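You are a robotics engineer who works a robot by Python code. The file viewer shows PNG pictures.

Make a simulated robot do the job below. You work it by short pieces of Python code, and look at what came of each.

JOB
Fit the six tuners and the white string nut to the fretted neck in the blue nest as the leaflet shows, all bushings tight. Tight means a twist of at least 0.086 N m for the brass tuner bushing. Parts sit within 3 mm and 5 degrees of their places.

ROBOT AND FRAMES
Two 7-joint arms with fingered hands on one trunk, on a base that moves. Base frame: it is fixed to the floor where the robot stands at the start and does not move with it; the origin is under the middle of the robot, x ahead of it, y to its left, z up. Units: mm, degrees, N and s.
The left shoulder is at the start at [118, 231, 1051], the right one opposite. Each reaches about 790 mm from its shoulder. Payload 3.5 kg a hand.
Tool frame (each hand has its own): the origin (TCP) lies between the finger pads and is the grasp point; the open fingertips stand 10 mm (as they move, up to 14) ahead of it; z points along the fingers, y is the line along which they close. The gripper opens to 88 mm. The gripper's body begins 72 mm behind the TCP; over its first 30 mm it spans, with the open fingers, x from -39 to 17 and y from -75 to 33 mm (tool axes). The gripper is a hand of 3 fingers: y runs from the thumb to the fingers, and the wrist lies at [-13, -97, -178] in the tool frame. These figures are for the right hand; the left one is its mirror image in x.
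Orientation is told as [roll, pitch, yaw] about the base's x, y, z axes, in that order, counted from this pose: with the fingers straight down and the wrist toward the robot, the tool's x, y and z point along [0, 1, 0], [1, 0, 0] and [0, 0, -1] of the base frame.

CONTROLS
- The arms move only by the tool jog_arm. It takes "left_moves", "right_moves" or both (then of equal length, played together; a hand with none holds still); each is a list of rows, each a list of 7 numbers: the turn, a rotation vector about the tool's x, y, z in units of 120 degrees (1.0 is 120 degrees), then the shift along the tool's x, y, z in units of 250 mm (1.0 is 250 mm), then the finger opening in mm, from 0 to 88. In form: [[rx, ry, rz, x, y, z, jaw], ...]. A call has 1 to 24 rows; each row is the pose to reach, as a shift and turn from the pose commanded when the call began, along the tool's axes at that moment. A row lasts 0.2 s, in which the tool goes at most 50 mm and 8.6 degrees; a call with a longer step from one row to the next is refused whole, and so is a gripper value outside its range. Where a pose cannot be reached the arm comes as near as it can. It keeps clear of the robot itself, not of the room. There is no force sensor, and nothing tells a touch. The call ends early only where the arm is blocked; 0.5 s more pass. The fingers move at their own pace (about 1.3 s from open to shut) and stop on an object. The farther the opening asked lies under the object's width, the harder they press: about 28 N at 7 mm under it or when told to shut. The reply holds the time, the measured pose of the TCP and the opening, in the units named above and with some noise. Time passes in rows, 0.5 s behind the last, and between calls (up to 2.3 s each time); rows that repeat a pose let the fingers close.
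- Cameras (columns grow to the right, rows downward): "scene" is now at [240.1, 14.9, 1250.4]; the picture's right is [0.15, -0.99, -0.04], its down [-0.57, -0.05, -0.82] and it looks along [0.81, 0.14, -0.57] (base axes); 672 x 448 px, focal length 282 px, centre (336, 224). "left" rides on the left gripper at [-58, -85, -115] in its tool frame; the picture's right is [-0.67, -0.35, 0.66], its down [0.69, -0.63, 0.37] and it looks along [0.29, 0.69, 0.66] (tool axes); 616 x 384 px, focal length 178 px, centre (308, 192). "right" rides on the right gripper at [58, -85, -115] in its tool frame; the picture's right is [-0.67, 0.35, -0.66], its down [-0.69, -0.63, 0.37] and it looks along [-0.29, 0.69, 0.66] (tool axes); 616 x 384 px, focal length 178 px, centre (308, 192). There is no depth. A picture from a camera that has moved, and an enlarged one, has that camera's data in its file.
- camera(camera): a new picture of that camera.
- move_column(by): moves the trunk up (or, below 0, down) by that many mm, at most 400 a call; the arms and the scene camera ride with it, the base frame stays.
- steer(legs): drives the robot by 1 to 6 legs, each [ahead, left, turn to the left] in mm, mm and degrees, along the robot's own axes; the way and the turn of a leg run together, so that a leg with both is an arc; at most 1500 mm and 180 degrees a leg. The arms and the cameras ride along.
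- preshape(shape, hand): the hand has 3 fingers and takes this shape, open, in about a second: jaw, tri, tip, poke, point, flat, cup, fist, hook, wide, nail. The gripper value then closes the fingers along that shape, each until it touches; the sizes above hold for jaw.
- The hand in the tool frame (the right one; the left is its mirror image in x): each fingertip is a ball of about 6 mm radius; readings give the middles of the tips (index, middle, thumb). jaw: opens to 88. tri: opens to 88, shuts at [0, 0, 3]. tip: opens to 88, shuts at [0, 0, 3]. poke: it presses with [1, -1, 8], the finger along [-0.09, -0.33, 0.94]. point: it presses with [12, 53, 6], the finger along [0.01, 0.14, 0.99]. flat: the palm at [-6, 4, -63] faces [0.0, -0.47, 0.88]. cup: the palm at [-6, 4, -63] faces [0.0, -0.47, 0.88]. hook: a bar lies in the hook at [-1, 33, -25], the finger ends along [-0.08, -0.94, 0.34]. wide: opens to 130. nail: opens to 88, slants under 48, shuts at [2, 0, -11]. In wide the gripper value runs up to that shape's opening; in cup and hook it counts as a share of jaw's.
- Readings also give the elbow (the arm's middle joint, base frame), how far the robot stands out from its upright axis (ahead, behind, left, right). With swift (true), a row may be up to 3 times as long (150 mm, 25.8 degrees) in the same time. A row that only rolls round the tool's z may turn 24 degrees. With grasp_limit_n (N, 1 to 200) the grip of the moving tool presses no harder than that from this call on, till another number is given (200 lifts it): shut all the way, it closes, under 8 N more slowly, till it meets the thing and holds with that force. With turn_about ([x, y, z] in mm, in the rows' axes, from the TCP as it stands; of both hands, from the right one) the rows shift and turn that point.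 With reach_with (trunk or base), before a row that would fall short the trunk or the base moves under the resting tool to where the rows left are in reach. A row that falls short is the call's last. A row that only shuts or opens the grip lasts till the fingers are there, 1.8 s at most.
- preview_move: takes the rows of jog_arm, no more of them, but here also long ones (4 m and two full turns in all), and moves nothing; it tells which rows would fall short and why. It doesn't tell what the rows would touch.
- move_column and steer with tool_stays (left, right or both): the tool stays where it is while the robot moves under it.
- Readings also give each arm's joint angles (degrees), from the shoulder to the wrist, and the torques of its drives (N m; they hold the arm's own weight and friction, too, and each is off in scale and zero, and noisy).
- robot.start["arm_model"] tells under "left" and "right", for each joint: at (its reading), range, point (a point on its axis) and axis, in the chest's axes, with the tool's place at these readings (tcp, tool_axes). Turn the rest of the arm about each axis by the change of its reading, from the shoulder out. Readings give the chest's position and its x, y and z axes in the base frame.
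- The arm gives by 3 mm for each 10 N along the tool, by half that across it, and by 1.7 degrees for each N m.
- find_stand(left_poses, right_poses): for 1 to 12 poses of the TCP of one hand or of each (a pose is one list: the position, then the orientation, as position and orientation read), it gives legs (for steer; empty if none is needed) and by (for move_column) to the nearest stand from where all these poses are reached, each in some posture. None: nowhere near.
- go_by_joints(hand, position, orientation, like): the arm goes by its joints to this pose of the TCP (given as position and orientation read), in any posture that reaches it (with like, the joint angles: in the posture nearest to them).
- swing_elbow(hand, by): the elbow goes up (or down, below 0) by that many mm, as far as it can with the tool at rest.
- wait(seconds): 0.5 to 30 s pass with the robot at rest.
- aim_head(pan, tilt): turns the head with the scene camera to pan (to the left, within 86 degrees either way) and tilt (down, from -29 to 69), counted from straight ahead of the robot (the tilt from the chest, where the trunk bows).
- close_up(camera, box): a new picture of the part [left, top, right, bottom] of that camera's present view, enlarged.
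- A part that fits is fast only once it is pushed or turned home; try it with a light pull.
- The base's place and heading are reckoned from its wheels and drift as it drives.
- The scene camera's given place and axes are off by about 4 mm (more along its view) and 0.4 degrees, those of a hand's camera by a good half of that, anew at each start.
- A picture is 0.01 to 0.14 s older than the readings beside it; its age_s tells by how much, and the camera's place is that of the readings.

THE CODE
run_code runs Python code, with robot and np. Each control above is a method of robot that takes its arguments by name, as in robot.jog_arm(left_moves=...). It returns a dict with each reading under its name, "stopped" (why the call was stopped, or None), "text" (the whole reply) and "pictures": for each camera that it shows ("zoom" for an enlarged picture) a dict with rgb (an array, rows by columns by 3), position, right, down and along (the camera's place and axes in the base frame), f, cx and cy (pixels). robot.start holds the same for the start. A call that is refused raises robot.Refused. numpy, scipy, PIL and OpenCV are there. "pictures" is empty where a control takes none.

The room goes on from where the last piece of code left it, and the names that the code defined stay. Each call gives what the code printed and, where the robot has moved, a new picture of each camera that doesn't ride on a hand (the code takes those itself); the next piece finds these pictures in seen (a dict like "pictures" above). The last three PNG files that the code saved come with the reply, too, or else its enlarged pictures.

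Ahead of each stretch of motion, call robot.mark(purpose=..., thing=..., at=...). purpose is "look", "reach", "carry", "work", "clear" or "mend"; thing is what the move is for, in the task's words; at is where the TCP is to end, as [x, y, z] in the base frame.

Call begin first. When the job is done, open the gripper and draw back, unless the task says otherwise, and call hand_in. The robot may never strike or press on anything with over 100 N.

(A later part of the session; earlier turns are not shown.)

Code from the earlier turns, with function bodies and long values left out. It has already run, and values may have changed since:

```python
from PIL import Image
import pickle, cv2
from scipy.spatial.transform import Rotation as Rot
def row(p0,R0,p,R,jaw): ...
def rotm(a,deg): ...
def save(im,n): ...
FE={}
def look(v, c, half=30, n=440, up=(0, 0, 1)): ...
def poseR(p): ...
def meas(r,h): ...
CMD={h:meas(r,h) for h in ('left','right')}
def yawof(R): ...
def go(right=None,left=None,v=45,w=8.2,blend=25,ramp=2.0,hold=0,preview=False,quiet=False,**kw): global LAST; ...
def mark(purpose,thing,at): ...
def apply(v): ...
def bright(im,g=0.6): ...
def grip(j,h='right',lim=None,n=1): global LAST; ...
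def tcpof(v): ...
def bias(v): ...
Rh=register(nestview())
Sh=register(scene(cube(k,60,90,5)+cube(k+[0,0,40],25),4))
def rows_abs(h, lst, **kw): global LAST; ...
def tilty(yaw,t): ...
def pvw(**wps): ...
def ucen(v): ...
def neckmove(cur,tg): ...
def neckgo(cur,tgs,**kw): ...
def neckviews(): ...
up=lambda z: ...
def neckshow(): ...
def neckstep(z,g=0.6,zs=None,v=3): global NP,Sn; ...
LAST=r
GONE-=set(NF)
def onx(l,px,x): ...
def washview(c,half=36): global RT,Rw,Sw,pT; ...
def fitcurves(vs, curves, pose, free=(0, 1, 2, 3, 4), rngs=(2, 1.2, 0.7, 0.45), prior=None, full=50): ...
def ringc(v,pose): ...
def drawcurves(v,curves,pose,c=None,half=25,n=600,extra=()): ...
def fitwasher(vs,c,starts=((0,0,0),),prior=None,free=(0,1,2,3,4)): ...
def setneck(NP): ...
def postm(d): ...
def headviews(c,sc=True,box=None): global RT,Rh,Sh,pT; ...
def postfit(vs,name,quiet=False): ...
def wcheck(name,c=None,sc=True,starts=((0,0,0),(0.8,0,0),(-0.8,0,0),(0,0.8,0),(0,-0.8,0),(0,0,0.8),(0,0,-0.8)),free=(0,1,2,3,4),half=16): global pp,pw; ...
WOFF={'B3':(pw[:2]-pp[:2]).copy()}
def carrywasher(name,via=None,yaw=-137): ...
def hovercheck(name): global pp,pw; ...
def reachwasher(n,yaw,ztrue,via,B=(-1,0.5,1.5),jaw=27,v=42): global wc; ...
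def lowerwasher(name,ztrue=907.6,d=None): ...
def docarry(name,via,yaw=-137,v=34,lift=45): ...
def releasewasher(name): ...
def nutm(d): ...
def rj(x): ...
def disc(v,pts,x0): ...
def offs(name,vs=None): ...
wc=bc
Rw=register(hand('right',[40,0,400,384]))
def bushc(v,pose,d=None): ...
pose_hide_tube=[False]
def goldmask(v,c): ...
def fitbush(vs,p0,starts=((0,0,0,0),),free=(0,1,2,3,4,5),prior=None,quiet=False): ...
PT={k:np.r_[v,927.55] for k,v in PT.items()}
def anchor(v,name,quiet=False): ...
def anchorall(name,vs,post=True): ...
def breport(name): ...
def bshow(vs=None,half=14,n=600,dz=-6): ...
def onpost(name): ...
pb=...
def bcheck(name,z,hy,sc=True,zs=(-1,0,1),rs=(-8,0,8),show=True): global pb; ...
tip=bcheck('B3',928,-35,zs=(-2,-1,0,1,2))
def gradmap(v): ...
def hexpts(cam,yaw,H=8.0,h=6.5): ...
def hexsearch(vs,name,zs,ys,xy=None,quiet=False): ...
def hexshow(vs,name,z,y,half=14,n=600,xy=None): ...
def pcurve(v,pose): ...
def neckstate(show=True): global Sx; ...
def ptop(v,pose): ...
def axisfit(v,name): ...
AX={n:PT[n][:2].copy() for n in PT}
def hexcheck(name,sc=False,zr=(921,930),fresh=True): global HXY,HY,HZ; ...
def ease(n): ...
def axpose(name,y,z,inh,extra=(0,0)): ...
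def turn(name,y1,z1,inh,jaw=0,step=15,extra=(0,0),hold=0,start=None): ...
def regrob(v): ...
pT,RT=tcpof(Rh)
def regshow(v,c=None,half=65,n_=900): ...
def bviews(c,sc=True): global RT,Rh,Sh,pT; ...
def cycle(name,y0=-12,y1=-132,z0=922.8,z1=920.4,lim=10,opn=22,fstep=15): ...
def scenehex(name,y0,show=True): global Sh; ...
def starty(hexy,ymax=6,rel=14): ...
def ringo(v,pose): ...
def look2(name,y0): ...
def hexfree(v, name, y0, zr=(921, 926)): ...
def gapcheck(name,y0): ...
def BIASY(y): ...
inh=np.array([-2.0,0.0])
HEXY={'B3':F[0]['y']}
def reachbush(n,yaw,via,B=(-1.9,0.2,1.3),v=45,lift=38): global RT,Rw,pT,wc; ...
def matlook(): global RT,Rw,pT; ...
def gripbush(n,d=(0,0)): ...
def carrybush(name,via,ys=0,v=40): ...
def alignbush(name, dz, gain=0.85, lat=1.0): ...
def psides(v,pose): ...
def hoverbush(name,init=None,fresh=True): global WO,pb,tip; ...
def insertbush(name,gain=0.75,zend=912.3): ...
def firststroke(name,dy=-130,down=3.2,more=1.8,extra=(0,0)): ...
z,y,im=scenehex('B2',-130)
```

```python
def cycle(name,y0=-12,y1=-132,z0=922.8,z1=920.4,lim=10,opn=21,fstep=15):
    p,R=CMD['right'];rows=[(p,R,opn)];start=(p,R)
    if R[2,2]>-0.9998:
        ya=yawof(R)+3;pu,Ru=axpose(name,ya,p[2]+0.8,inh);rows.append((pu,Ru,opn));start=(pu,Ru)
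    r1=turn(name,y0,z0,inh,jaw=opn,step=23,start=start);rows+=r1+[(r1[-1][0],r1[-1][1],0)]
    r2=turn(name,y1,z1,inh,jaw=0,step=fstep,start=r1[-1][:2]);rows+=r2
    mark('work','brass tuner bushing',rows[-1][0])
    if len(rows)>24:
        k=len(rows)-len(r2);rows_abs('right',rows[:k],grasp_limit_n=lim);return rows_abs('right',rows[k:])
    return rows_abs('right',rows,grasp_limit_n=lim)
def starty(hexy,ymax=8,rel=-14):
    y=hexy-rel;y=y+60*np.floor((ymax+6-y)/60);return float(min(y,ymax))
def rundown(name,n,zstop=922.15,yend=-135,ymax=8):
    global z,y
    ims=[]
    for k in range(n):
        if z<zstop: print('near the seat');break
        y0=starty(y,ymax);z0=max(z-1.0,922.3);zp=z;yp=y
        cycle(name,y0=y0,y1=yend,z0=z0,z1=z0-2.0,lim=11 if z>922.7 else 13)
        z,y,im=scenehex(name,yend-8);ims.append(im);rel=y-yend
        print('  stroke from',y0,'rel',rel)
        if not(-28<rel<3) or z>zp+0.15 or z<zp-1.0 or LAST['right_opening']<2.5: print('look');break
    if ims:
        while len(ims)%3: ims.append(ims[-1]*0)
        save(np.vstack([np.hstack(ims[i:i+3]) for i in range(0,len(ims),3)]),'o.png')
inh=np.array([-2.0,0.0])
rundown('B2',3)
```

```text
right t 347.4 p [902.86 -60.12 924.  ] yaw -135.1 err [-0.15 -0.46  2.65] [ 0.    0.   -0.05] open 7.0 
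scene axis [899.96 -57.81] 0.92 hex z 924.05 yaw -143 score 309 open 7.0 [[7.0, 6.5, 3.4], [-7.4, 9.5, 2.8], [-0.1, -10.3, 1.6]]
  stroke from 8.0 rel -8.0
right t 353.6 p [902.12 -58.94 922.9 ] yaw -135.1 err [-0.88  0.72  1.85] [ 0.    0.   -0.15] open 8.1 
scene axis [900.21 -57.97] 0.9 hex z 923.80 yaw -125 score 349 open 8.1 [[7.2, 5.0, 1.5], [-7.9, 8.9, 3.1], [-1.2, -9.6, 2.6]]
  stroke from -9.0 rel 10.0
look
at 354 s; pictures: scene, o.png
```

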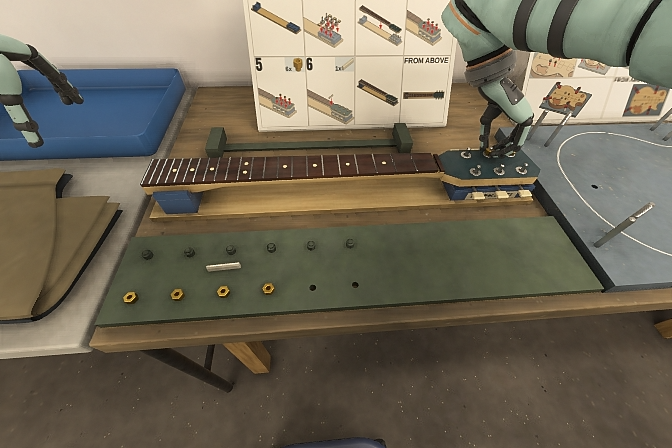

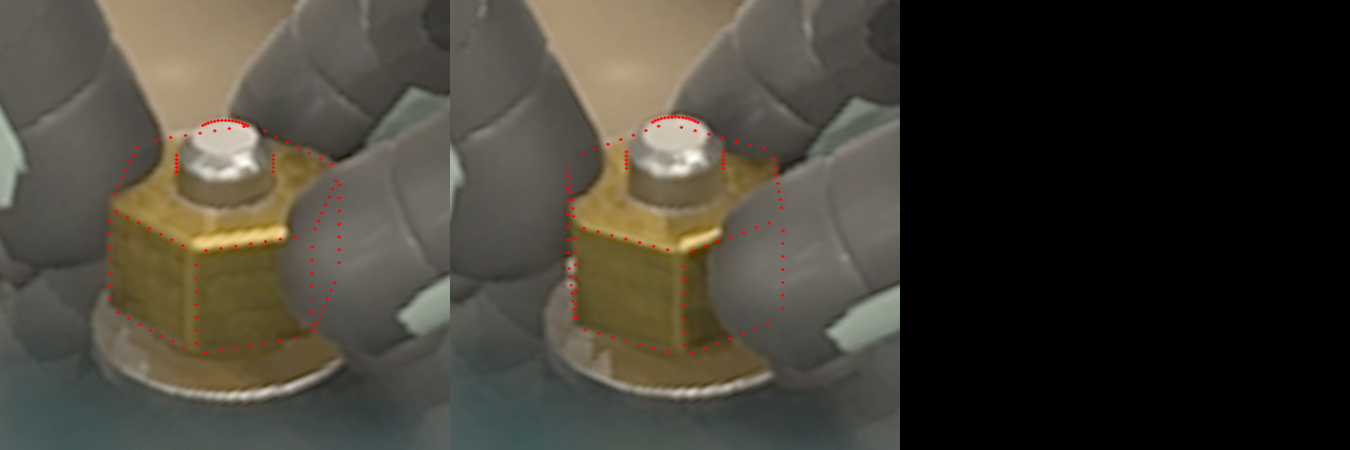

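```python
def rundown(name,n,zstop=922.15,yend=-135,ymax=8):
    global z,y
    ims=[]
    for k in range(n):
        if z<zstop: print('near the seat');break
        y0=starty(y,ymax);z0=max(z-1.0,922.3);zp=z;yp=y
        cycle(name,y0=y0,y1=yend,z0=z0,z1=z0-2.0,lim=11 if z>922.7 else 13)
        z,y,im=scenehex(name,yend-2);ims.append(im);rel=y-yend
        print('  stroke from',y0,'rel',rel,'turned',(yp-y0+30)%60-30+y0-y,LAST['right_joint torques'])
        if not(-28<rel<20) or z>zp+0.15 or z<zp-1.0 or LAST['right_opening']<2.5: print('look');break
    if ims:
        while len(ims)%3: ims.append(ims[-1]*0)
        save(np.vstack([np.hstack(ims[i:i+3]) for i in range(0,len(ims),3)]),'o.png')
AX['B2']=np.array([899.7,-57.7])
rundown('B2',3)
```

```text
right t 360.0 p [901.52 -58.44 923.3 ] yaw -135.0 err [-1.69  1.37  2.5 ] [ 0.07 -0.07 -0.05] open 5.7 
scene axis [900.02 -58.3 ] 0.77 hex z 923.45 yaw -147 score 291 open 5.7 [[7.6, 5.0, 3.3], [-6.3, 10.0, 1.9], [0.8, -8.6, 1.6]]
  stroke from 8.0 rel -12.0 turned 142.0 [18.65, 2.58, 3.6, -4.1, -0.85, -0.55, 0.11]
right t 366.0 p [900.41 -59.06 923.1 ] yaw -135.0 err [-2.79  0.75  2.65] [0.14 0.   0.05] open 7.4 
scene axis [899.81 -57.8 ] 0.9 hex z 923.00 yaw -139 score 344 open 7.4 [[7.4, 5.5, 3.4], [-7.8, 10.9, 3.4], [0.5, -10.2, 2.4]]
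  stroke from -13.0 rel -4.0 turned 112.0 [19.1, 1.9, 3.68, -3.34, -0.16, 0.0, 0.0]
right t 372.3 p [900.43 -59.16 922.8 ] yaw -135.3 err [-2.77  0.65  2.5 ] [ 0.07  0.07 -0.35] open 3.4 
scene axis [899.82 -57.8 ] 0.93 hex z 922.65 yaw -142 score 279 open 3.4 [[7.6, 5.0, 3.0], [-7.7, 8.6, 4.1], [0.3, -9.8, 2.9]]
  stroke from -5.0 rel -7.0 turned 123.0 [17.79, 1.68, 3.78, -3.15, -0.26, -0.26, 0.06]
at 372 s; pictures: scene, o.png
```

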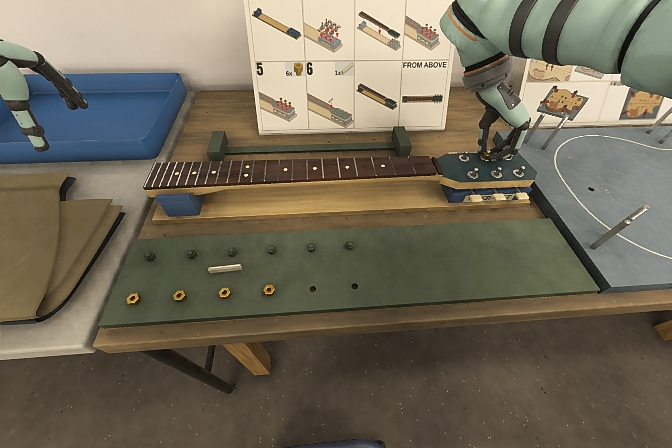

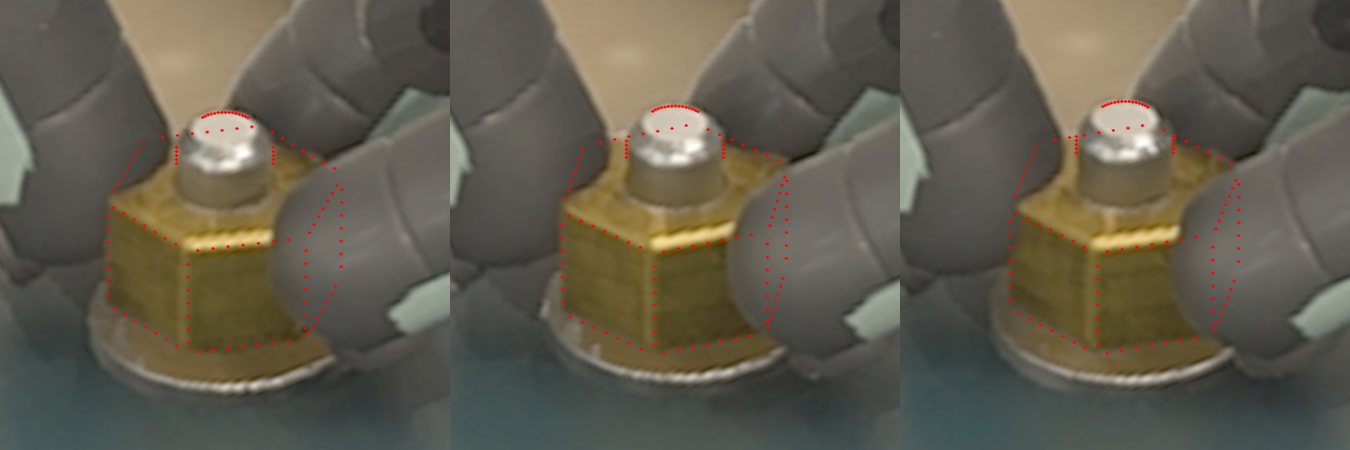

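```python
rundown('B2',2,zstop=922.1)
```

```text
right t 378.7 p [900.61 -59.54 922.9 ] yaw -135.1 err [-2.6   0.28  2.6 ] [ 0.    0.   -0.15] open 4.5 
scene axis [899.96 -57.74] 0.8 hex z 922.30 yaw -143 score 271 open 4.5 [[7.1, 5.2, 3.2], [-7.7, 8.6, 4.1], [-1.4, -9.9, 1.7]]
  stroke from -8.0 rel -8.0 turned 121.0 [19.23, 2.47, 4.62, -3.45, -0.48, -0.44, 0.04]
right t 384.9 p [901.92 -59.49 923.4 ] yaw -135.1 err [-1.28  0.33  3.1 ] [ 0.07  0.07 -0.05] open 6.5 
scene axis [900.   -57.62] 0.84 hex z 922.00 yaw -142 score 314 open 6.5 [[5.9, 4.0, 3.1], [-7.0, 8.7, 2.6], [-1.4, -9.9, 1.7]]
  stroke from -9.0 rel -7.0 turned 119.0 [17.32, 1.98, 4.04, -3.25, -0.11, -0.27, 0.07]
at 385 s; pictures: scene, o.png
```

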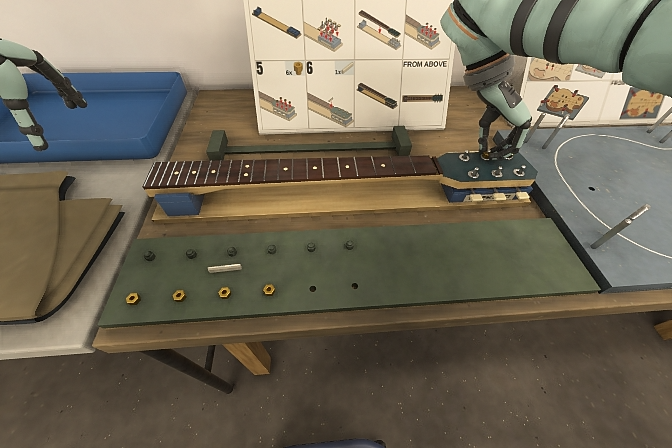

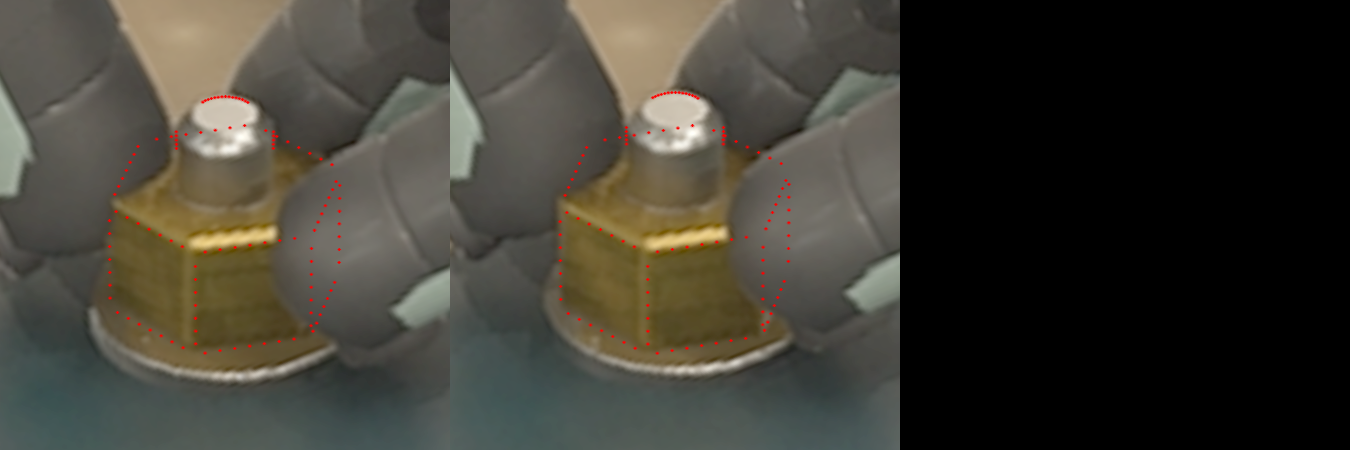

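```python
yp=y;y0=starty(y);cycle('B2',y0=y0,y1=-128,z0=922.2,z1=920.3,lim=14,fstep=13);z,y=look2('B2',-120);print('from',y0,'turned (mod 60)',(yp-y0+30)%60-30+y0-y)
```

```text
right t 391.6 p [902.19 -59.84 923.7 ] yaw -127.7 err [-1.14 -0.21  3.4 ] [0.06 0.08 0.25] open 4.3 
scene axis [899.81 -57.85] 1.0 hex z 921.75 yaw -139 score 289 open 4.3 [[7.7, 5.0, 2.1], [-8.2, 8.5, 3.5], [0.1, -9.4, 2.6]]
reg 0 [-1.08  1.19  0.24  0.05  0.01 -0.05] [0.15 0.21 0.31]
bias [[-2.05, 0.72, 2.58], [0.11, 0.09, 0.2]]
tcp [901.28 -58.91 922.88] yaw -127.80 torques [17.04, 2.34, 3.76, -2.71, -0.02, 0.29, 0.0]
from -8.0 turned (mod 60) 117.0
at 392 s; pictures: scene, o.png
```

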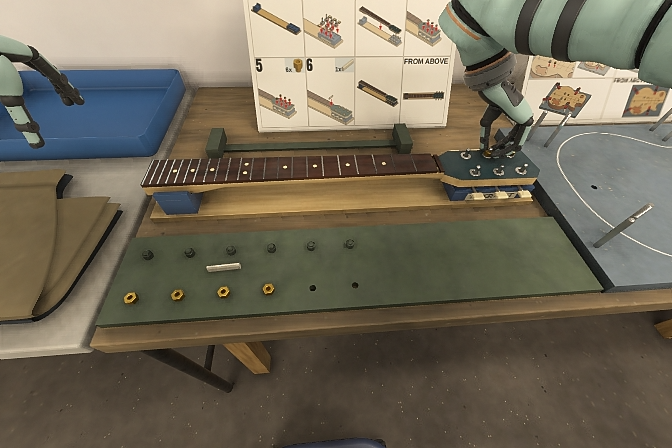

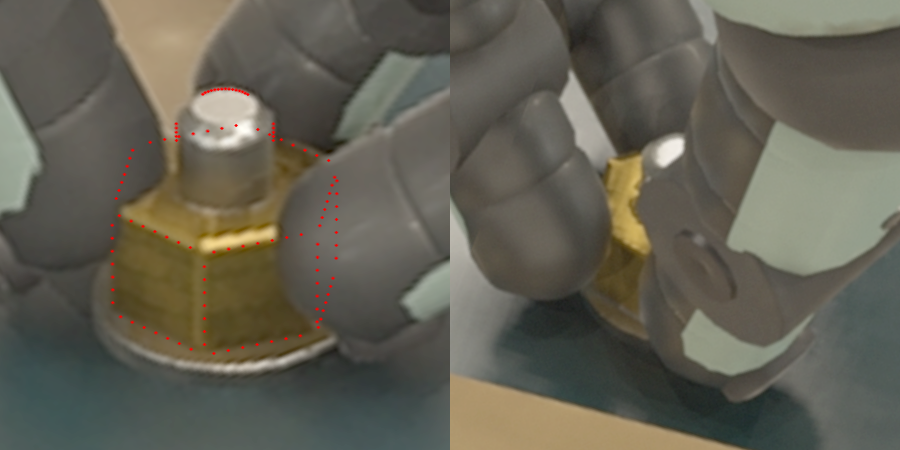

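```python
def shortstroke(name,dy=-60,lim=14,ymax=-50,rel=-14,z0=921.6,z1=920.4):
    global z,y
    yp=y;y0=y-rel;y0+=60*np.floor((ymax-y0)/60)
    cycle(name,y0=y0,y1=y0+dy,z0=z0,z1=z1,lim=lim,fstep=10);z,y=look2(name,y0+dy+10);t=(y0+rel-y)
    print('from',y0,'to',y0+dy,'turned',t,'lag',-dy-t);return t
t=shortstroke('B2')
```

```text
right t 396.9 p [901.93 -58.47 924.  ] yaw -125.5 err [-1.45  1.08  3.6 ] [-0.22  0.03 -0.45] open 3.0 
scene axis [899.88 -57.92] 0.47 hex z 921.55 yaw -101 score 294 open 3.0 [[6.6, 0.6, 2.2], [-7.4, 10.1, 3.8], [-2.1, -4.0, 1.5]]
reg 0 [-1.47  0.05 -0.57  0.04 -0.04 -0.02] [0.17 0.22 0.33]
bias [[-1.83, 1.24, 3.39], [-0.18, -0.0, -0.47]]
tcp [901.55 -58.3  923.79] yaw -125.47 torques [13.91, 2.13, 2.84, -1.46, 0.67, 1.01, -0.12]
from -65.0 to -125.0 turned 22.0 lag 38.0
at 397 s; pictures: scene, o.png
```

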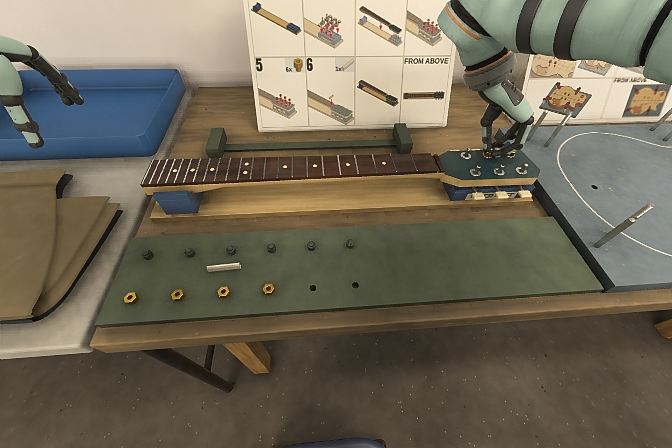

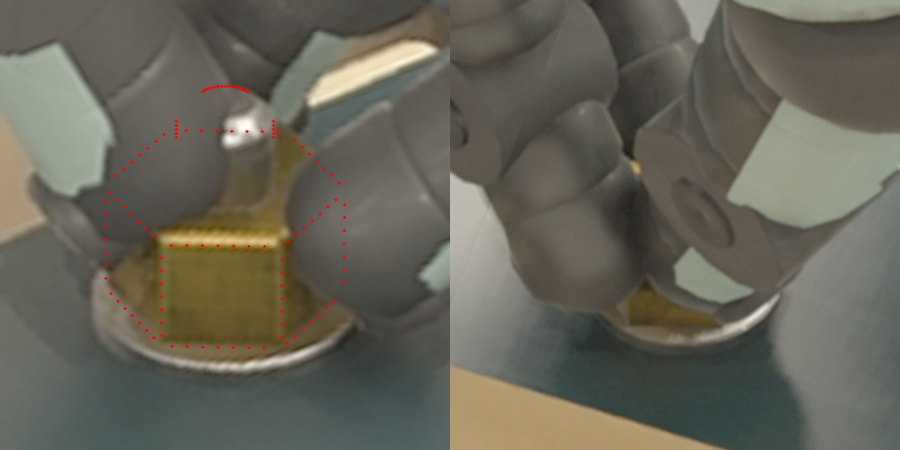

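```python
mark('clear','brass tuner bushing',CMD['right'][0]+[0,0,35])
grip(24)
F=gapcheck('B2',-100);HEXY['B2']=F[0]['y'];GONE.add('xB2');im0=np.array(Image.open('o.png'))
reachbush('b4',-60,[((785,120,955),-92)],B=(-1.8,0.3,1.7))
save(im0,'o2.png')
```

```text
right t 398.1 p [901.82 -59.51 921.4 ] yaw -125.1 err [-1.55  0.04  1.  ] [-0.16  0.11 -0.05] open 24.6 
[[6.8, 18.7, 3.5], [-6.8, 18.5, 3.4], [0.2, -20.6, 2.8]]
reg 0 [-1.21 -0.37  0.52  0.05  0.05 -0.04] [0.16 0.21 0.31]
bias [[-3.1, 0.37, 1.63], [-0.12, 0.17, -0.09]]
scene axis [899.7  -58.07] z 921.87 yaw -101.5 score 757 head top over washer 8.10 [1.0]
right axis [899.18 -57.64] z 922.69 yaw -102.0 score 783 head top over washer 8.35 [0.62]
washer off [-0.44  0.36] tcp [900.28 -59.18 922.03] axis in tool [-1.78 -0.63 -0.66]
right t 402.2 p [692.95 312.02 878.5 ] yaw -59.8 err [-0.91 -0.52  2.9 ] [-0.15  0.26  0.25] open 24.4 
reg right 6 81 / 86 dv [ 0.09  0.2  -0.12 -0.11 -0.07 -0.19] med 0.024 0.020 sd [0.09 0.04 0.1 ]
tcp [693.31 312.34 878.48] bias [-0.56 -0.2   2.88] bushing in tool [-0.81 -1.06  3.2 ] [[6.8, 18.7, 3.5], [-7.0, 18.0, 4.8], [-0.2, -18.8, 3.2]]
at 402 s; pictures: scene, o.png, o2.png
```

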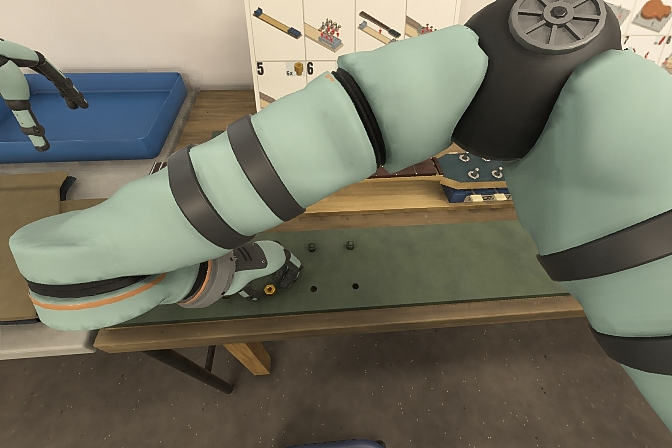

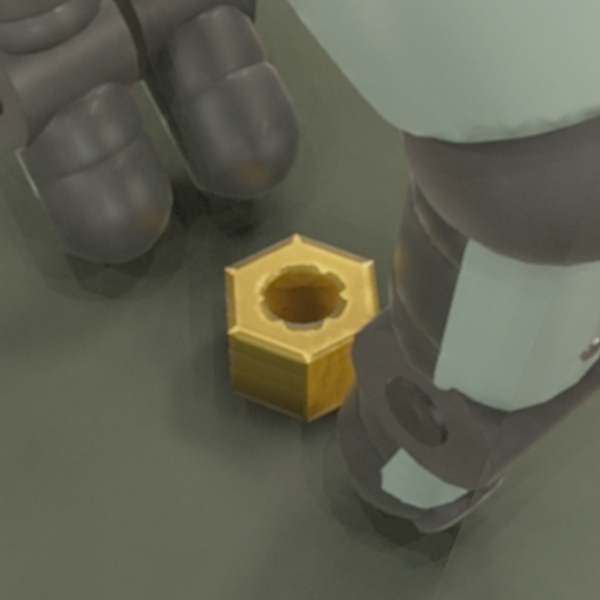

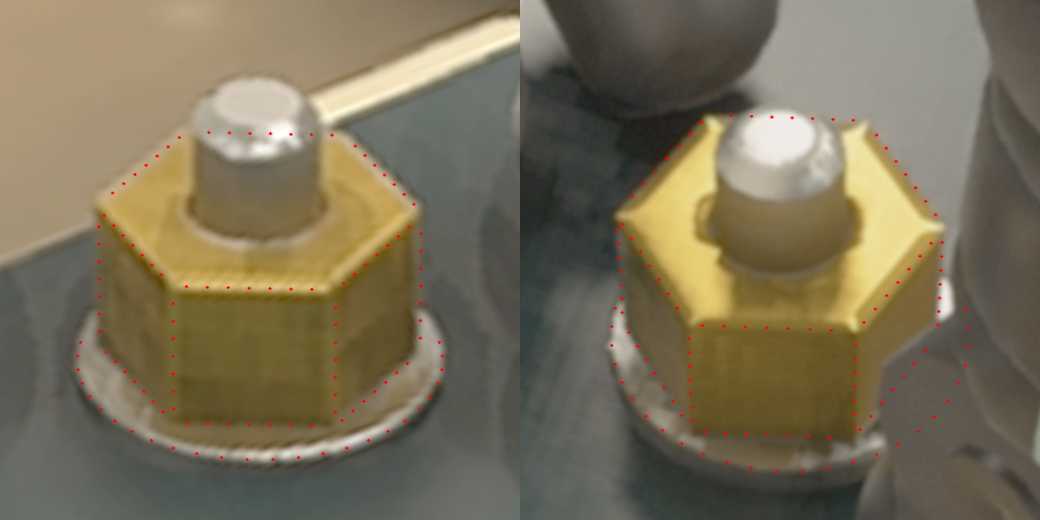

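```python
def gripbush(n,d=(0,0),zt=876.3):
    p=CMD['right'][0]+np.r_[d,zt-pT[2]]
    mark('reach','brass tuner bushing',p)
    rows_abs('right',[(p,None,22),(p,None,0)],grasp_limit_n=10);print(LAST['right_fingertips']);GONE.add(n)
gripbush('b4',d=(-0.85,0.25))
carrybush('B1',[((790,150,962),-35)])
hoverbush('B1')
```

```text
right t 403.3 p [691.97 311.83 877.1 ] yaw -59.8 err [-1.04 -0.96  3.68] [-0.01  0.22  0.25] open 7.4 
[[8.7, 9.2, 3.5], [-7.0, 10.2, 3.7], [-0.5, -11.6, 2.1]]
right t 407.4 p [899.56 -18.5  948.7 ] yaw -0.1 err [-0.77 -0.48  0.  ] [ 0.1  -0.   -0.05] open 6.3 
[[6.7, 8.2, 2.9], [-7.6, 7.9, 2.7], [0.5, -9.1, 1.3]]
reg 0 [ 0.34  0.02 -0.11 -0.07  0.11 -0.02] [0.17 0.19 0.19]
bias [[-0.32, -1.0, 0.55], [0.03, 0.1, -0.07]]
right washer shift [-0.01 -0.04] [0.88] post lateral 0.39 [0.95] right [-0.54 -0.84]
scene washer shift [0.05 0.03] [0.88] post lateral 0.43 [0.82] right [-0.58 -0.82]
bush [900.53 -18.65 949.2    0.8    3.57  -3.01] [0.85, 0.72] 108.6
bush [900.47 -18.62 949.25   0.88   3.66  -2.94] [0.85, 0.71] 107.8
bush [900.52 -18.65 949.21   0.77   3.59  -3.11] [0.85, 0.72] 107.8
top [900.53 -18.65 949.2 ] tilt [0.8 3.6] hexyaw -3.0 | tip [899.6  -18.4  934.23] tip-post [ 0.07 -0.88  6.68] | inhand [0.32 0.5  0.05] rel yaw -2.9
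at 407 s; pictures: scene, o.png
```

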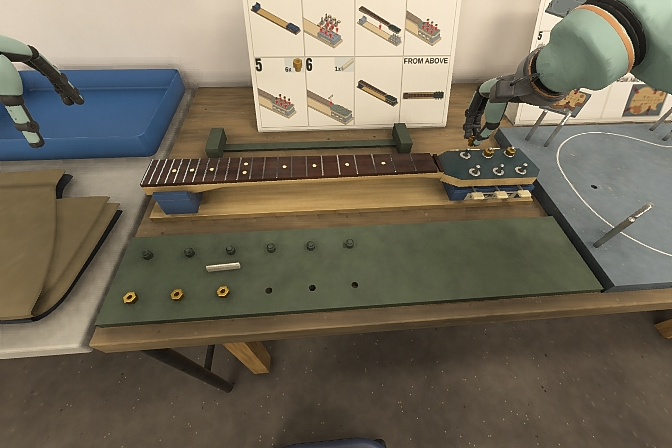

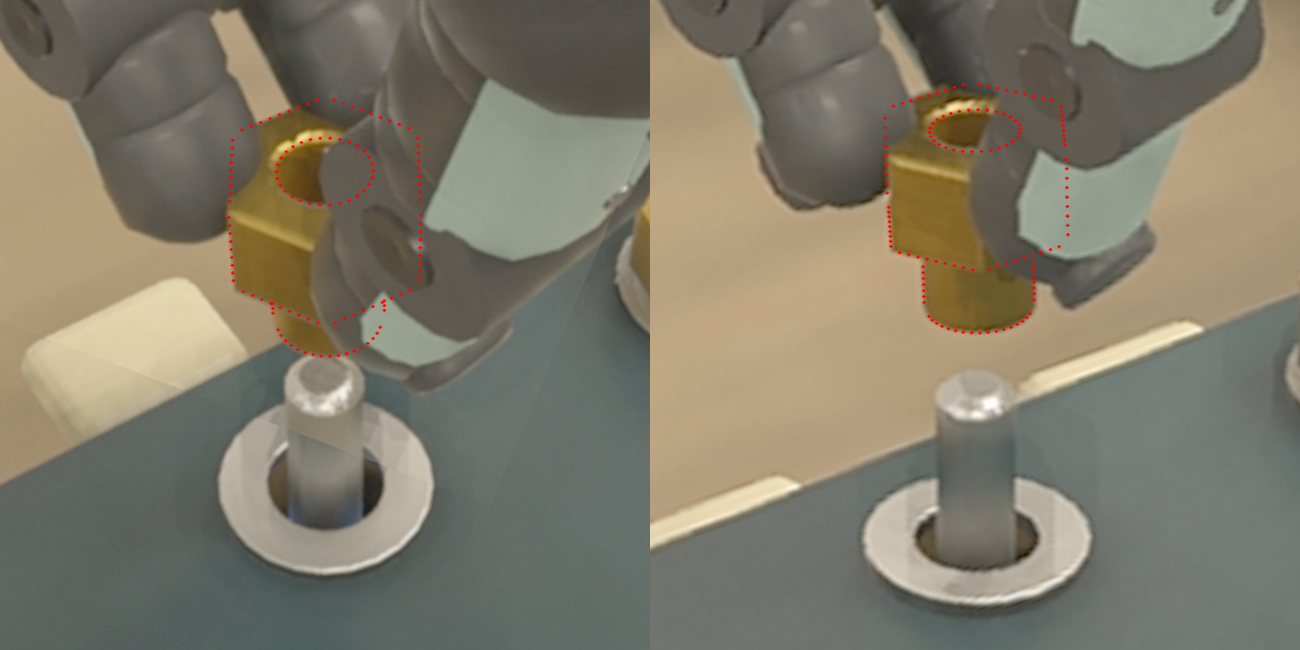

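```python
def shiftpost(name,lat,r_):
    d=lat*np.array(r_);PT[name][:2]+=d;WOFF[name]=WOFF[name]-d;AX[name]=PT[name][:2].copy()
def insertbush(name,gain=0.75,zend=912.3,tg=0.85):
    p0,R0=CMD['right'];p,R=tcpof(Rh);w=np.cross(poseR(pb)[:,2],[0,0,1.])*tg;Rc=Rot.from_rotvec(w).as_matrix()
    d=np.r_[(PT[name][:2]-tip[:2])*gain,0]+Rc@(p-tip)-(p-tip);h=tip[2]-PT[name][2];L=tip[2]-zend
    Rm=Rot.from_rotvec(w*0.6).as_matrix()@R0;R1=Rc@R0
    rows=[(p0+0.6*d-[0,0,0.3*h],Rm,0),(p0+d-[0,0,0.65*h],R1,0)]+[(p0+d-[0,0,z],R1,0) for z in (h,h+3,h+7,h+10.5,L-2,L)]
    mark('carry','brass tuner bushing',p0+d-[0,0,L+2])
    z0=bias(Rh)[0][2];rows_abs('right',rows)
    bviews(np.r_[PT[name][:2],927.],True);print('z bias change %.2f'%(bias(Rh)[0][2]-z0),'tcp',pT.round(2),LAST['right_fingertips'])
    save(np.hstack([bright(look(v,np.r_[PT[name][:2],921.],15,600)['rgb'],0.6) for v in (Rh,Sh)]),'o.png')
shiftpost('B1',0.41,(-0.56,-0.83))
insertbush('B1')
```

```text
right t 409.3 p [898.04 -17.47 928.9 ] yaw 0.0 err [-1.27 -0.07  2.12] [ 0.14 -0.11  0.04] open 6.3 
reg 0 [ 0.61 -0.31 -0.33 -0.03  0.07 -0.06] [0.15 0.2  0.19]
bias [[-0.91, -0.86, 1.74], [0.1, -0.03, -0.03]]
z bias change 1.19 tcp [898.41 -18.26 928.52] [[6.7, 8.2, 2.9], [-7.6, 7.9, 2.7], [0.5, -9.1, 1.3]]
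at 409 s; pictures: scene, o.png
```

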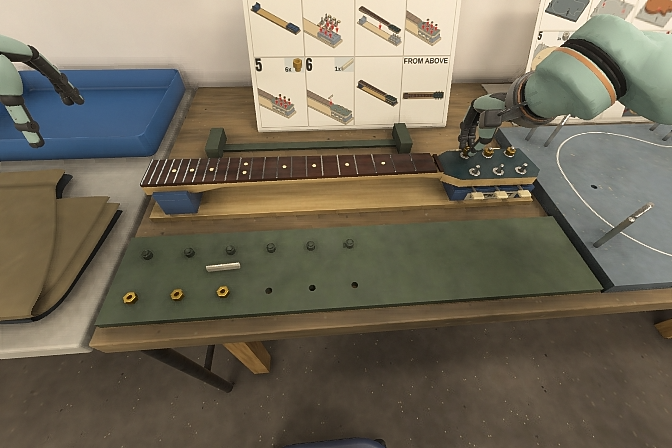

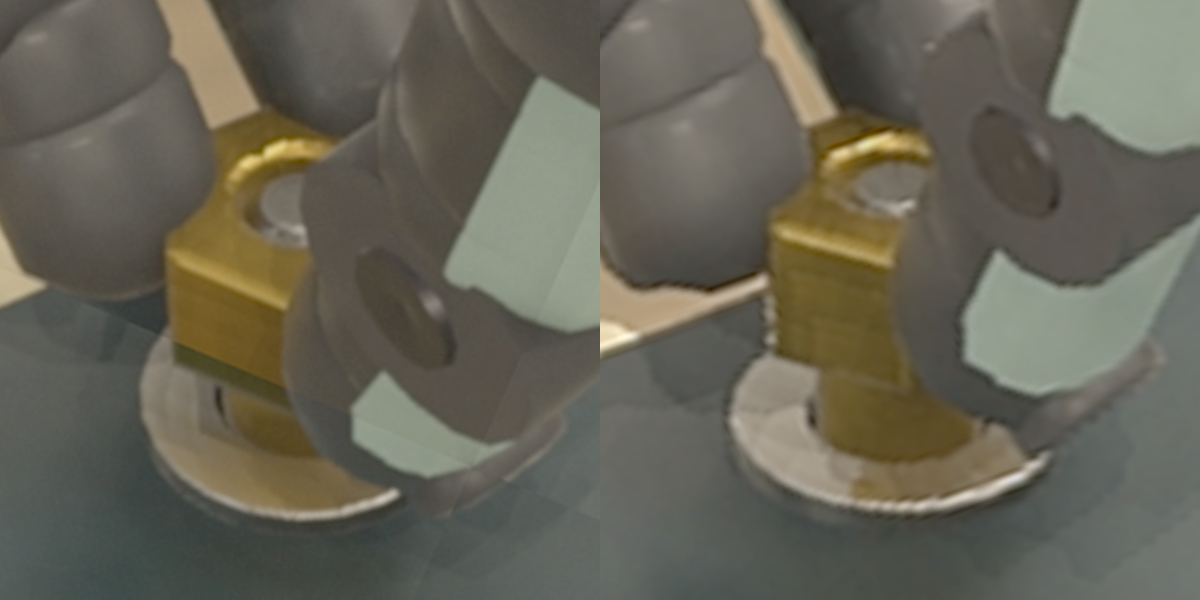

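```python
firststroke('B1',dy=-135,down=3.8)
z,y,im=scenehex('B1',-135);TOT=-3-y;print(TOT)
save(im,'o2.png')
def rundown(name,n,zstop=922.15,yend=-135,ymax=8):
    global z,y,TOT
    ims=[]
    for k in range(n):
        if z<zstop: print('near the seat');break
        y0=starty(y,ymax);z0=max(z-1.0,922.2);zp=z;yp=y
        cycle(name,y0=y0,y1=yend,z0=z0,z1=z0-2.0,lim=11 if z>922.7 else 13)
        z,y,im=scenehex(name,yend-2);ims.append(im);rel=y-yend;t=(yp-y0+30)%60-30+y0-y;TOT+=t
        print('  stroke from',y0,'rel',rel,'turned',t,'total',TOT)
        if not(-28<rel<20) or z>zp+0.15 or z<zp-1.0 or LAST['right_opening']<2.5: print('look');break
        if TOT>975: break
    if ims:
        while len(ims)%4: ims.append(ims[-1]*0)
        save(cv2.resize(np.vstack([np.hstack(ims[i:i+4]) for i in range(0,len(ims),4)]),None,fx=0.7,fy=0.7,interpolation=cv2.INTER_AREA),'o.png')
if 923.9<z<925: rundown('B1',4)
```

```text
every row is in reach
right t 412.2 p [899.79 -16.52 925.  ] yaw -135.1 err [-1.95  1.13  3.82] [-0.38 -0.09 -0.15] open 7.4 
[123.6, 41.2, -118.8, 51.6, -127.3, 153.4, -86.6]
scene axis [899.49 -17.67] 0.95 hex z 924.50 yaw -124 score 194 open 7.4 [[6.7, 8.2, 2.9], [-7.6, 7.9, 2.7], [-1.3, -9.1, 3.0]]
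121.0
right t 418.9 p [901.52 -19.65 924.5 ] yaw -134.9 err [-1.29  0.32  3.  ] [0.14 0.14 0.05] open 7.2 
scene axis [899.45 -17.7 ] 0.73 hex z 924.20 yaw -149 score 248 open 7.2 [[7.0, 4.9, 3.3], [-6.5, 9.6, 4.0], [-0.1, -9.6, 2.8]]
  stroke from 8.0 rel -14.0 turned 145.0 total 266.0
right t 424.7 p [900.9  -18.04 923.4 ] yaw -135.2 err [-1.9   1.94  2.2 ] [-0.14  0.14 -0.25] open 7.1 
scene axis [900.21 -17.91] 0.83 hex z 923.80 yaw -124 score 325 open 7.1 [[6.9, 6.1, 2.5], [-6.4, 8.8, 4.3], [-1.7, -10.1, 2.0]]
  stroke from -15.0 rel 11.0 turned 95.0 total 361.0
right t 431.2 p [901.91 -19.58 924.2 ] yaw -135.0 err [-0.9  0.4  3.4] [-0.28 -0.28 -0.05] open 4.8 
scene axis [899.66 -18.07] 0.77 hex z 923.45 yaw -137 score 330 open 4.8 [[7.4, 5.5, 3.2], [-8.0, 10.3, 3.3], [0.4, -9.3, 1.7]]
  stroke from 8.0 rel -2.0 turned 133.0 total 494.0
right t 437.3 p [902.21 -19.01 923.7 ] yaw -135.1 err [-0.6   0.96  3.25] [ 0.14  0.14 -0.15] open 4.7 
scene axis [899.83 -17.82] 0.82 hex z 923.05 yaw -143 score 237 open 4.7 [[7.9, 5.6, 2.4], [-7.5, 10.5, 3.7], [0.2, -9.7, 2.8]]
  stroke from -3.0 rel -8.0 turned 126.0 total 620.0
at 437 s; pictures: scene, o2.png, o.png
```

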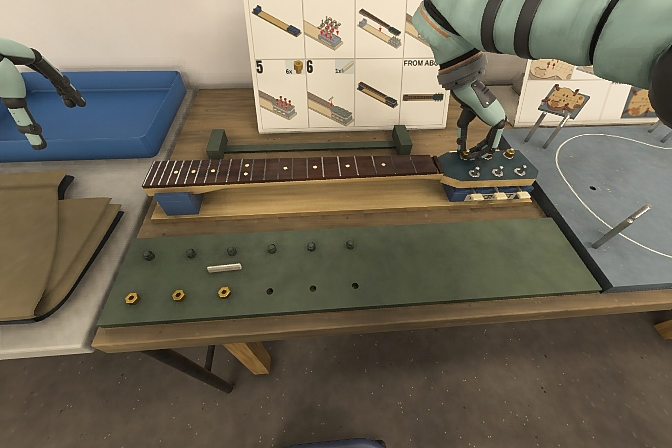

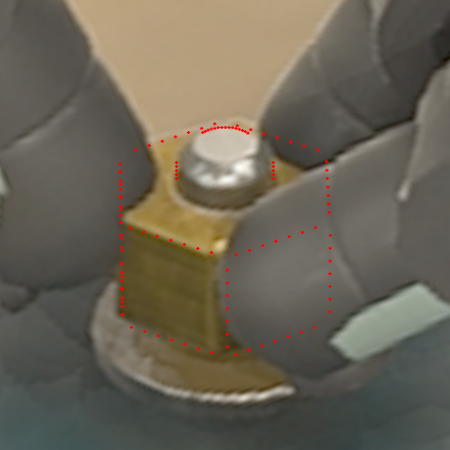

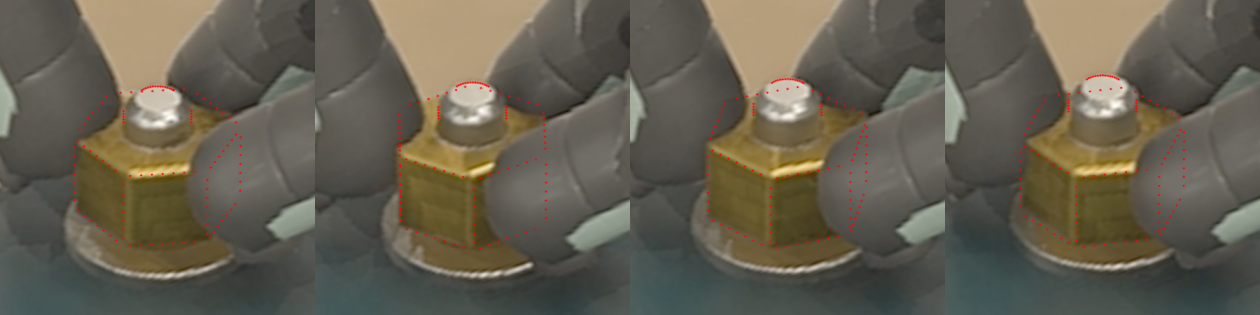

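```python
rundown('B1',3)
```

```text
right t 444.2 p [901.11 -18.61 922.7 ] yaw -135.1 err [-1.69  1.37  2.5 ] [-0.07  0.07 -0.15] open 6.9 
scene axis [899.9  -17.43] 0.8 hex z 922.80 yaw -143 score 239 open 6.9 [[6.7, 5.5, 2.5], [-7.5, 10.5, 3.7], [0.6, -10.5, 1.8]]
  stroke from -9.0 rel -8.0 turned 120.0 total 740.0
right t 450.4 p [901.35 -18.77 923.1 ] yaw -135.2 err [-1.46  1.21  2.9 ] [ 0.    0.   -0.25] open 3.4 
scene axis [899.6 -17.7] 0.87 hex z 922.45 yaw -147 score 250 open 3.4 [[7.4, 4.5, 2.7], [-8.1, 9.2, 3.7], [0.2, -8.7, 3.2]]
  stroke from -9.0 rel -12.0 turned 124.0 total 864.0
right t 457.3 p [901.1  -20.65 923.4 ] yaw -134.9 err [-1.71 -0.67  3.2 ] [-0.21  0.07  0.05] open 4.7 
scene axis [899.51 -18.14] 0.88 hex z 921.75 yaw -147 score 263 open 4.7 [[7.4, 4.5, 2.7], [-8.1, 8.5, 3.0], [0.0, -9.6, 2.9]]
  stroke from -13.0 rel -12.0 turned 120.0 total 984.0
at 457 s; pictures: scene, o.png
```

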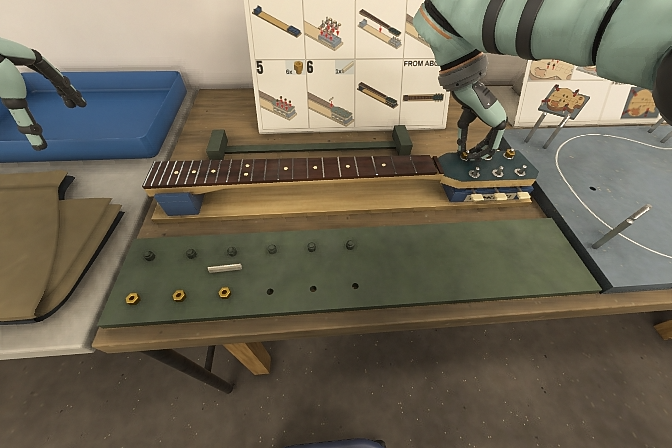

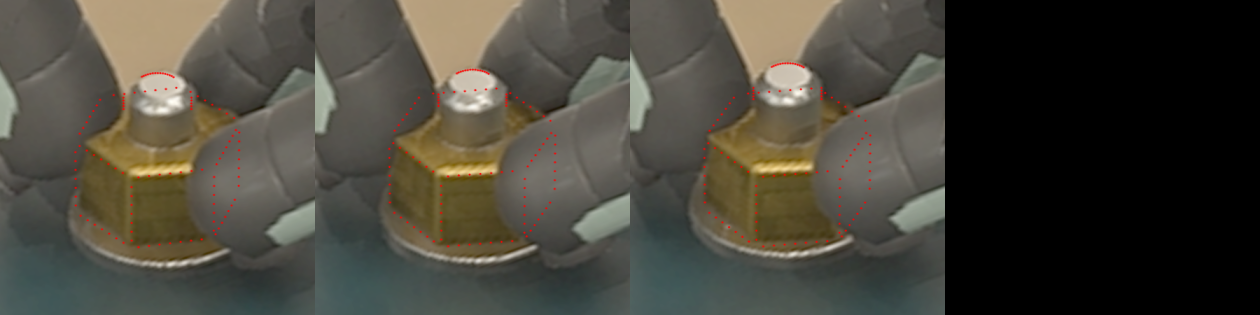

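```python
def laststroke(name,y1=-146,lim=14):
    global z,y,TOT
    yp=y;y0=starty(y);cycle(name,y0=y0,y1=y1,z0=922.0,z1=920.2,lim=lim,fstep=14);z,y=look2(name,y1+8);t=(yp-y0+30)%60-30+y0-y;TOT+=t
    print('from',y0,'rel',y-y1,'turned',t,'total',TOT,LAST['right_joint angles'])
laststroke('B1')
```

```text
right t 464.1 p [901.43 -18.65 922.4 ] yaw -146.2 err [-0.82  1.66  2.2 ] [-0.11  0.17 -0.25] open 5.2 
scene axis [899.94 -18.44] 1.0 hex z 921.65 yaw -137 score 168 open 5.2 [[7.9, 6.1, 2.2], [-8.9, 8.7, 3.5], [-4.2, -8.1, 2.4]]
reg 0 [-1.18  0.13  1.07  0.04 -0.02  0.07] [0.14 0.27 0.3 ]
bias [[-1.21, 1.48, 2.52], [-0.07, 0.14, -0.18]]
tcp [901.03 -18.84 922.72] yaw -146.18 torques [19.06, 3.21, 2.65, -4.17, -0.82, -0.25, 0.17]
from -13.0 rel 9.0 turned 110.0 total 1094.0 [122.9, 42.3, -118.8, 49.0, -121.3, 152.9, -77.6]
at 464 s; pictures: scene, o.png
```

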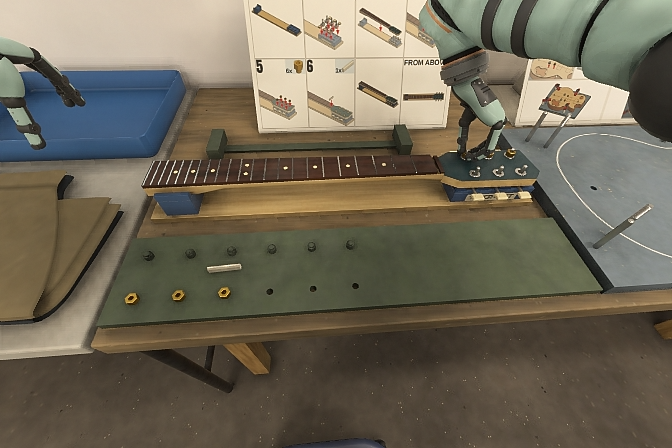

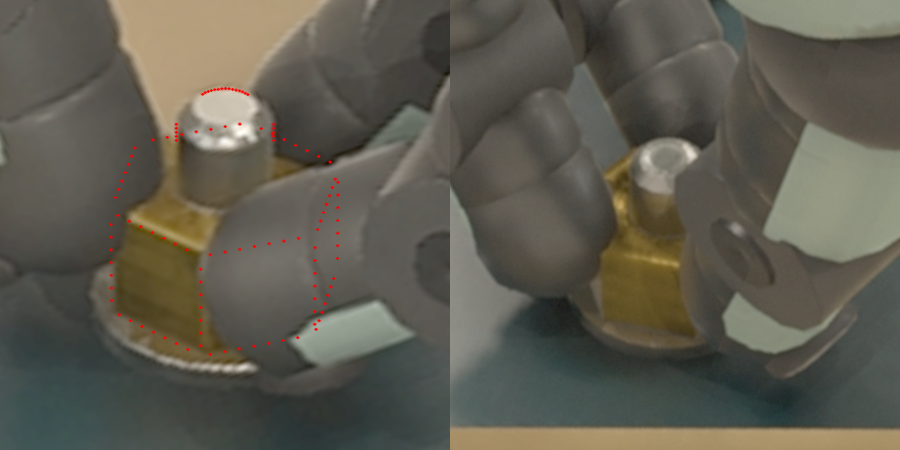

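```python
def finishbush(name):
    mark('clear','brass tuner bushing',CMD['right'][0]+[0,0,35])
    grip(23)
    F=gapcheck(name,y);HEXY[name]=F[0]['y'];GONE.add('x'+name);save(np.array(Image.open('o.png')),'o2.png')
def reachbush(n,yaw,via,B=(-1.4,0.2,1.7),v=46,lift=38,jaw=23):
    global wc,Rw,pT,RT
    p0=CMD['right'][0].copy();wc=FE[n][1].copy();tc=np.r_[wc[:2],877.5]-np.array(B)
    wps=[(p0+[0,0,lift],None,jaw)]+[(np.array(a,float),b,jaw) for a,b in via]+[(tc+[0,0,32],yaw,jaw),(tc,yaw,jaw)]
    mark('reach','brass tuner bushing',tc)
    go(right=wps,v=v,blend=20,ramp=0.5)
    matlook()
finishbush('B1')
p0=CMD['right'][0].copy()
for n,yy in (('b3',0),('b2',0),('b2',60),('b1',60),('b1',0)):
    t=FE[n][1]+[1,0,0]
    for via in ([],[((790,170,960),yy/2-73)],[((800,250,960),yy-40)]):
        print(n,yy,via,str(pvw(right=[(p0+[0,0,38],None,23)]+[(np.array(a,float),b,23) for a,b in via]+[(t+[0,0,32],yy,23),(t,yy,23)]))[:150])
```

```text
right t 465.6 p [901.17 -21.55 922.3 ] yaw -146.0 err [-1.08 -1.24  2.1 ] [0.05 0.28 0.05] open 23.4 
[[8.5, 17.6, 2.6], [-8.4, 16.9, 2.8], [-0.3, -18.8, 1.1]]
reg 0 [-1.74  0.33  0.49 -0.03 -0.02 -0.05] [0.15 0.28 0.34]
bias [[-1.78, -0.71, 1.55], [0.02, 0.25, -0.0]]
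scene axis [899.86 -18.29] z 921.93 yaw -133.0 score 785 head top over washer 8.33 [1.0]
right axis [898.9  -18.29] z 922.11 yaw -135.5 score 827 head top over washer 8.01 [0.62]
washer off [-0.22 -0.18] tcp [900.46 -21.02 921.75] axis in tool [-3.14 -0.24 -0.35]
b3 0 [] (23, 'every row is in reach')
b3 0 [((790, 170, 960), -73.0)] (23, 'every row is in reach')
b3 0 [((800, 250, 960), -40)] (23, 'every row is in reach')
b2 0 [] (23, 'every row is in reach')
b2 0 [((790, 170, 960), -73.0)] (23, 'every row is in reach')
b2 0 [((800, 250, 960), -40)] (24, 'every row is in reach')
b2 60 [] (24, 'right hand would fall short: row 21, 22, 23, 24 (row 21: joint 5, 7 at its end (1 is at the shoulder); short by 9.0 mm and 3.0 degrees; another 
b2 60 [((790, 170, 960), -43.0)] (30, "right hand would fall short: row 20 (row 20: the arm would meet the robot's body; short by 16.0 mm and 266.0 degrees; another posture of the arm
b2 60 [((800, 250, 960), 20)] (31, "right hand would fall short: row 20 (row 20: the arm would meet the robot's body; short by 50.0 mm and 236.0 degrees; another posture of the arm
b1 60 [] (24, 'right hand would fall short: row 21, 22, 23, 24 (row 21: joint 5, 7 at its end (1 is at the shoulder); short by 12.0 mm and 4.0 degrees; another
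b1 60 [((790, 170, 960), -43.0)] (30, "right hand would fall short: row 20 (row 20: the arm would meet the robot's body; short by 23.0 mm and 310.0 degrees; another posture of the arm
b1 60 [((800, 250, 960), 20)] (32, "right hand would fall short: row 19 (row 19: the arm would meet the robot's body; short by 28.0 mm and 244.0 degrees; another posture of the arm
b1 0 [] (24, "right hand would fall short: row 17, 19, 20, 21, 22, 23, 24 (row 17: the arm would meet the robot's body; short by 6.0 mm and 2.0 degrees; the l
b1 0 [((790, 170, 960), -73.0)] (24, "right hand would fall short: row 19, 20, 21, 22, 23, 24 (row 19: the arm would meet the robot's body; short by 32.0 mm and 7.0 degrees; the last
b1 0 [((800, 250, 960), -40)] (25, "right hand would fall short: row 19, 20, 21, 22, 23, 24 (row 19: the arm would meet the robot's body; short by 15.0 mm and 2.0 degrees; the last
at 466 s; pictures: scene, o.png, o2.png
```

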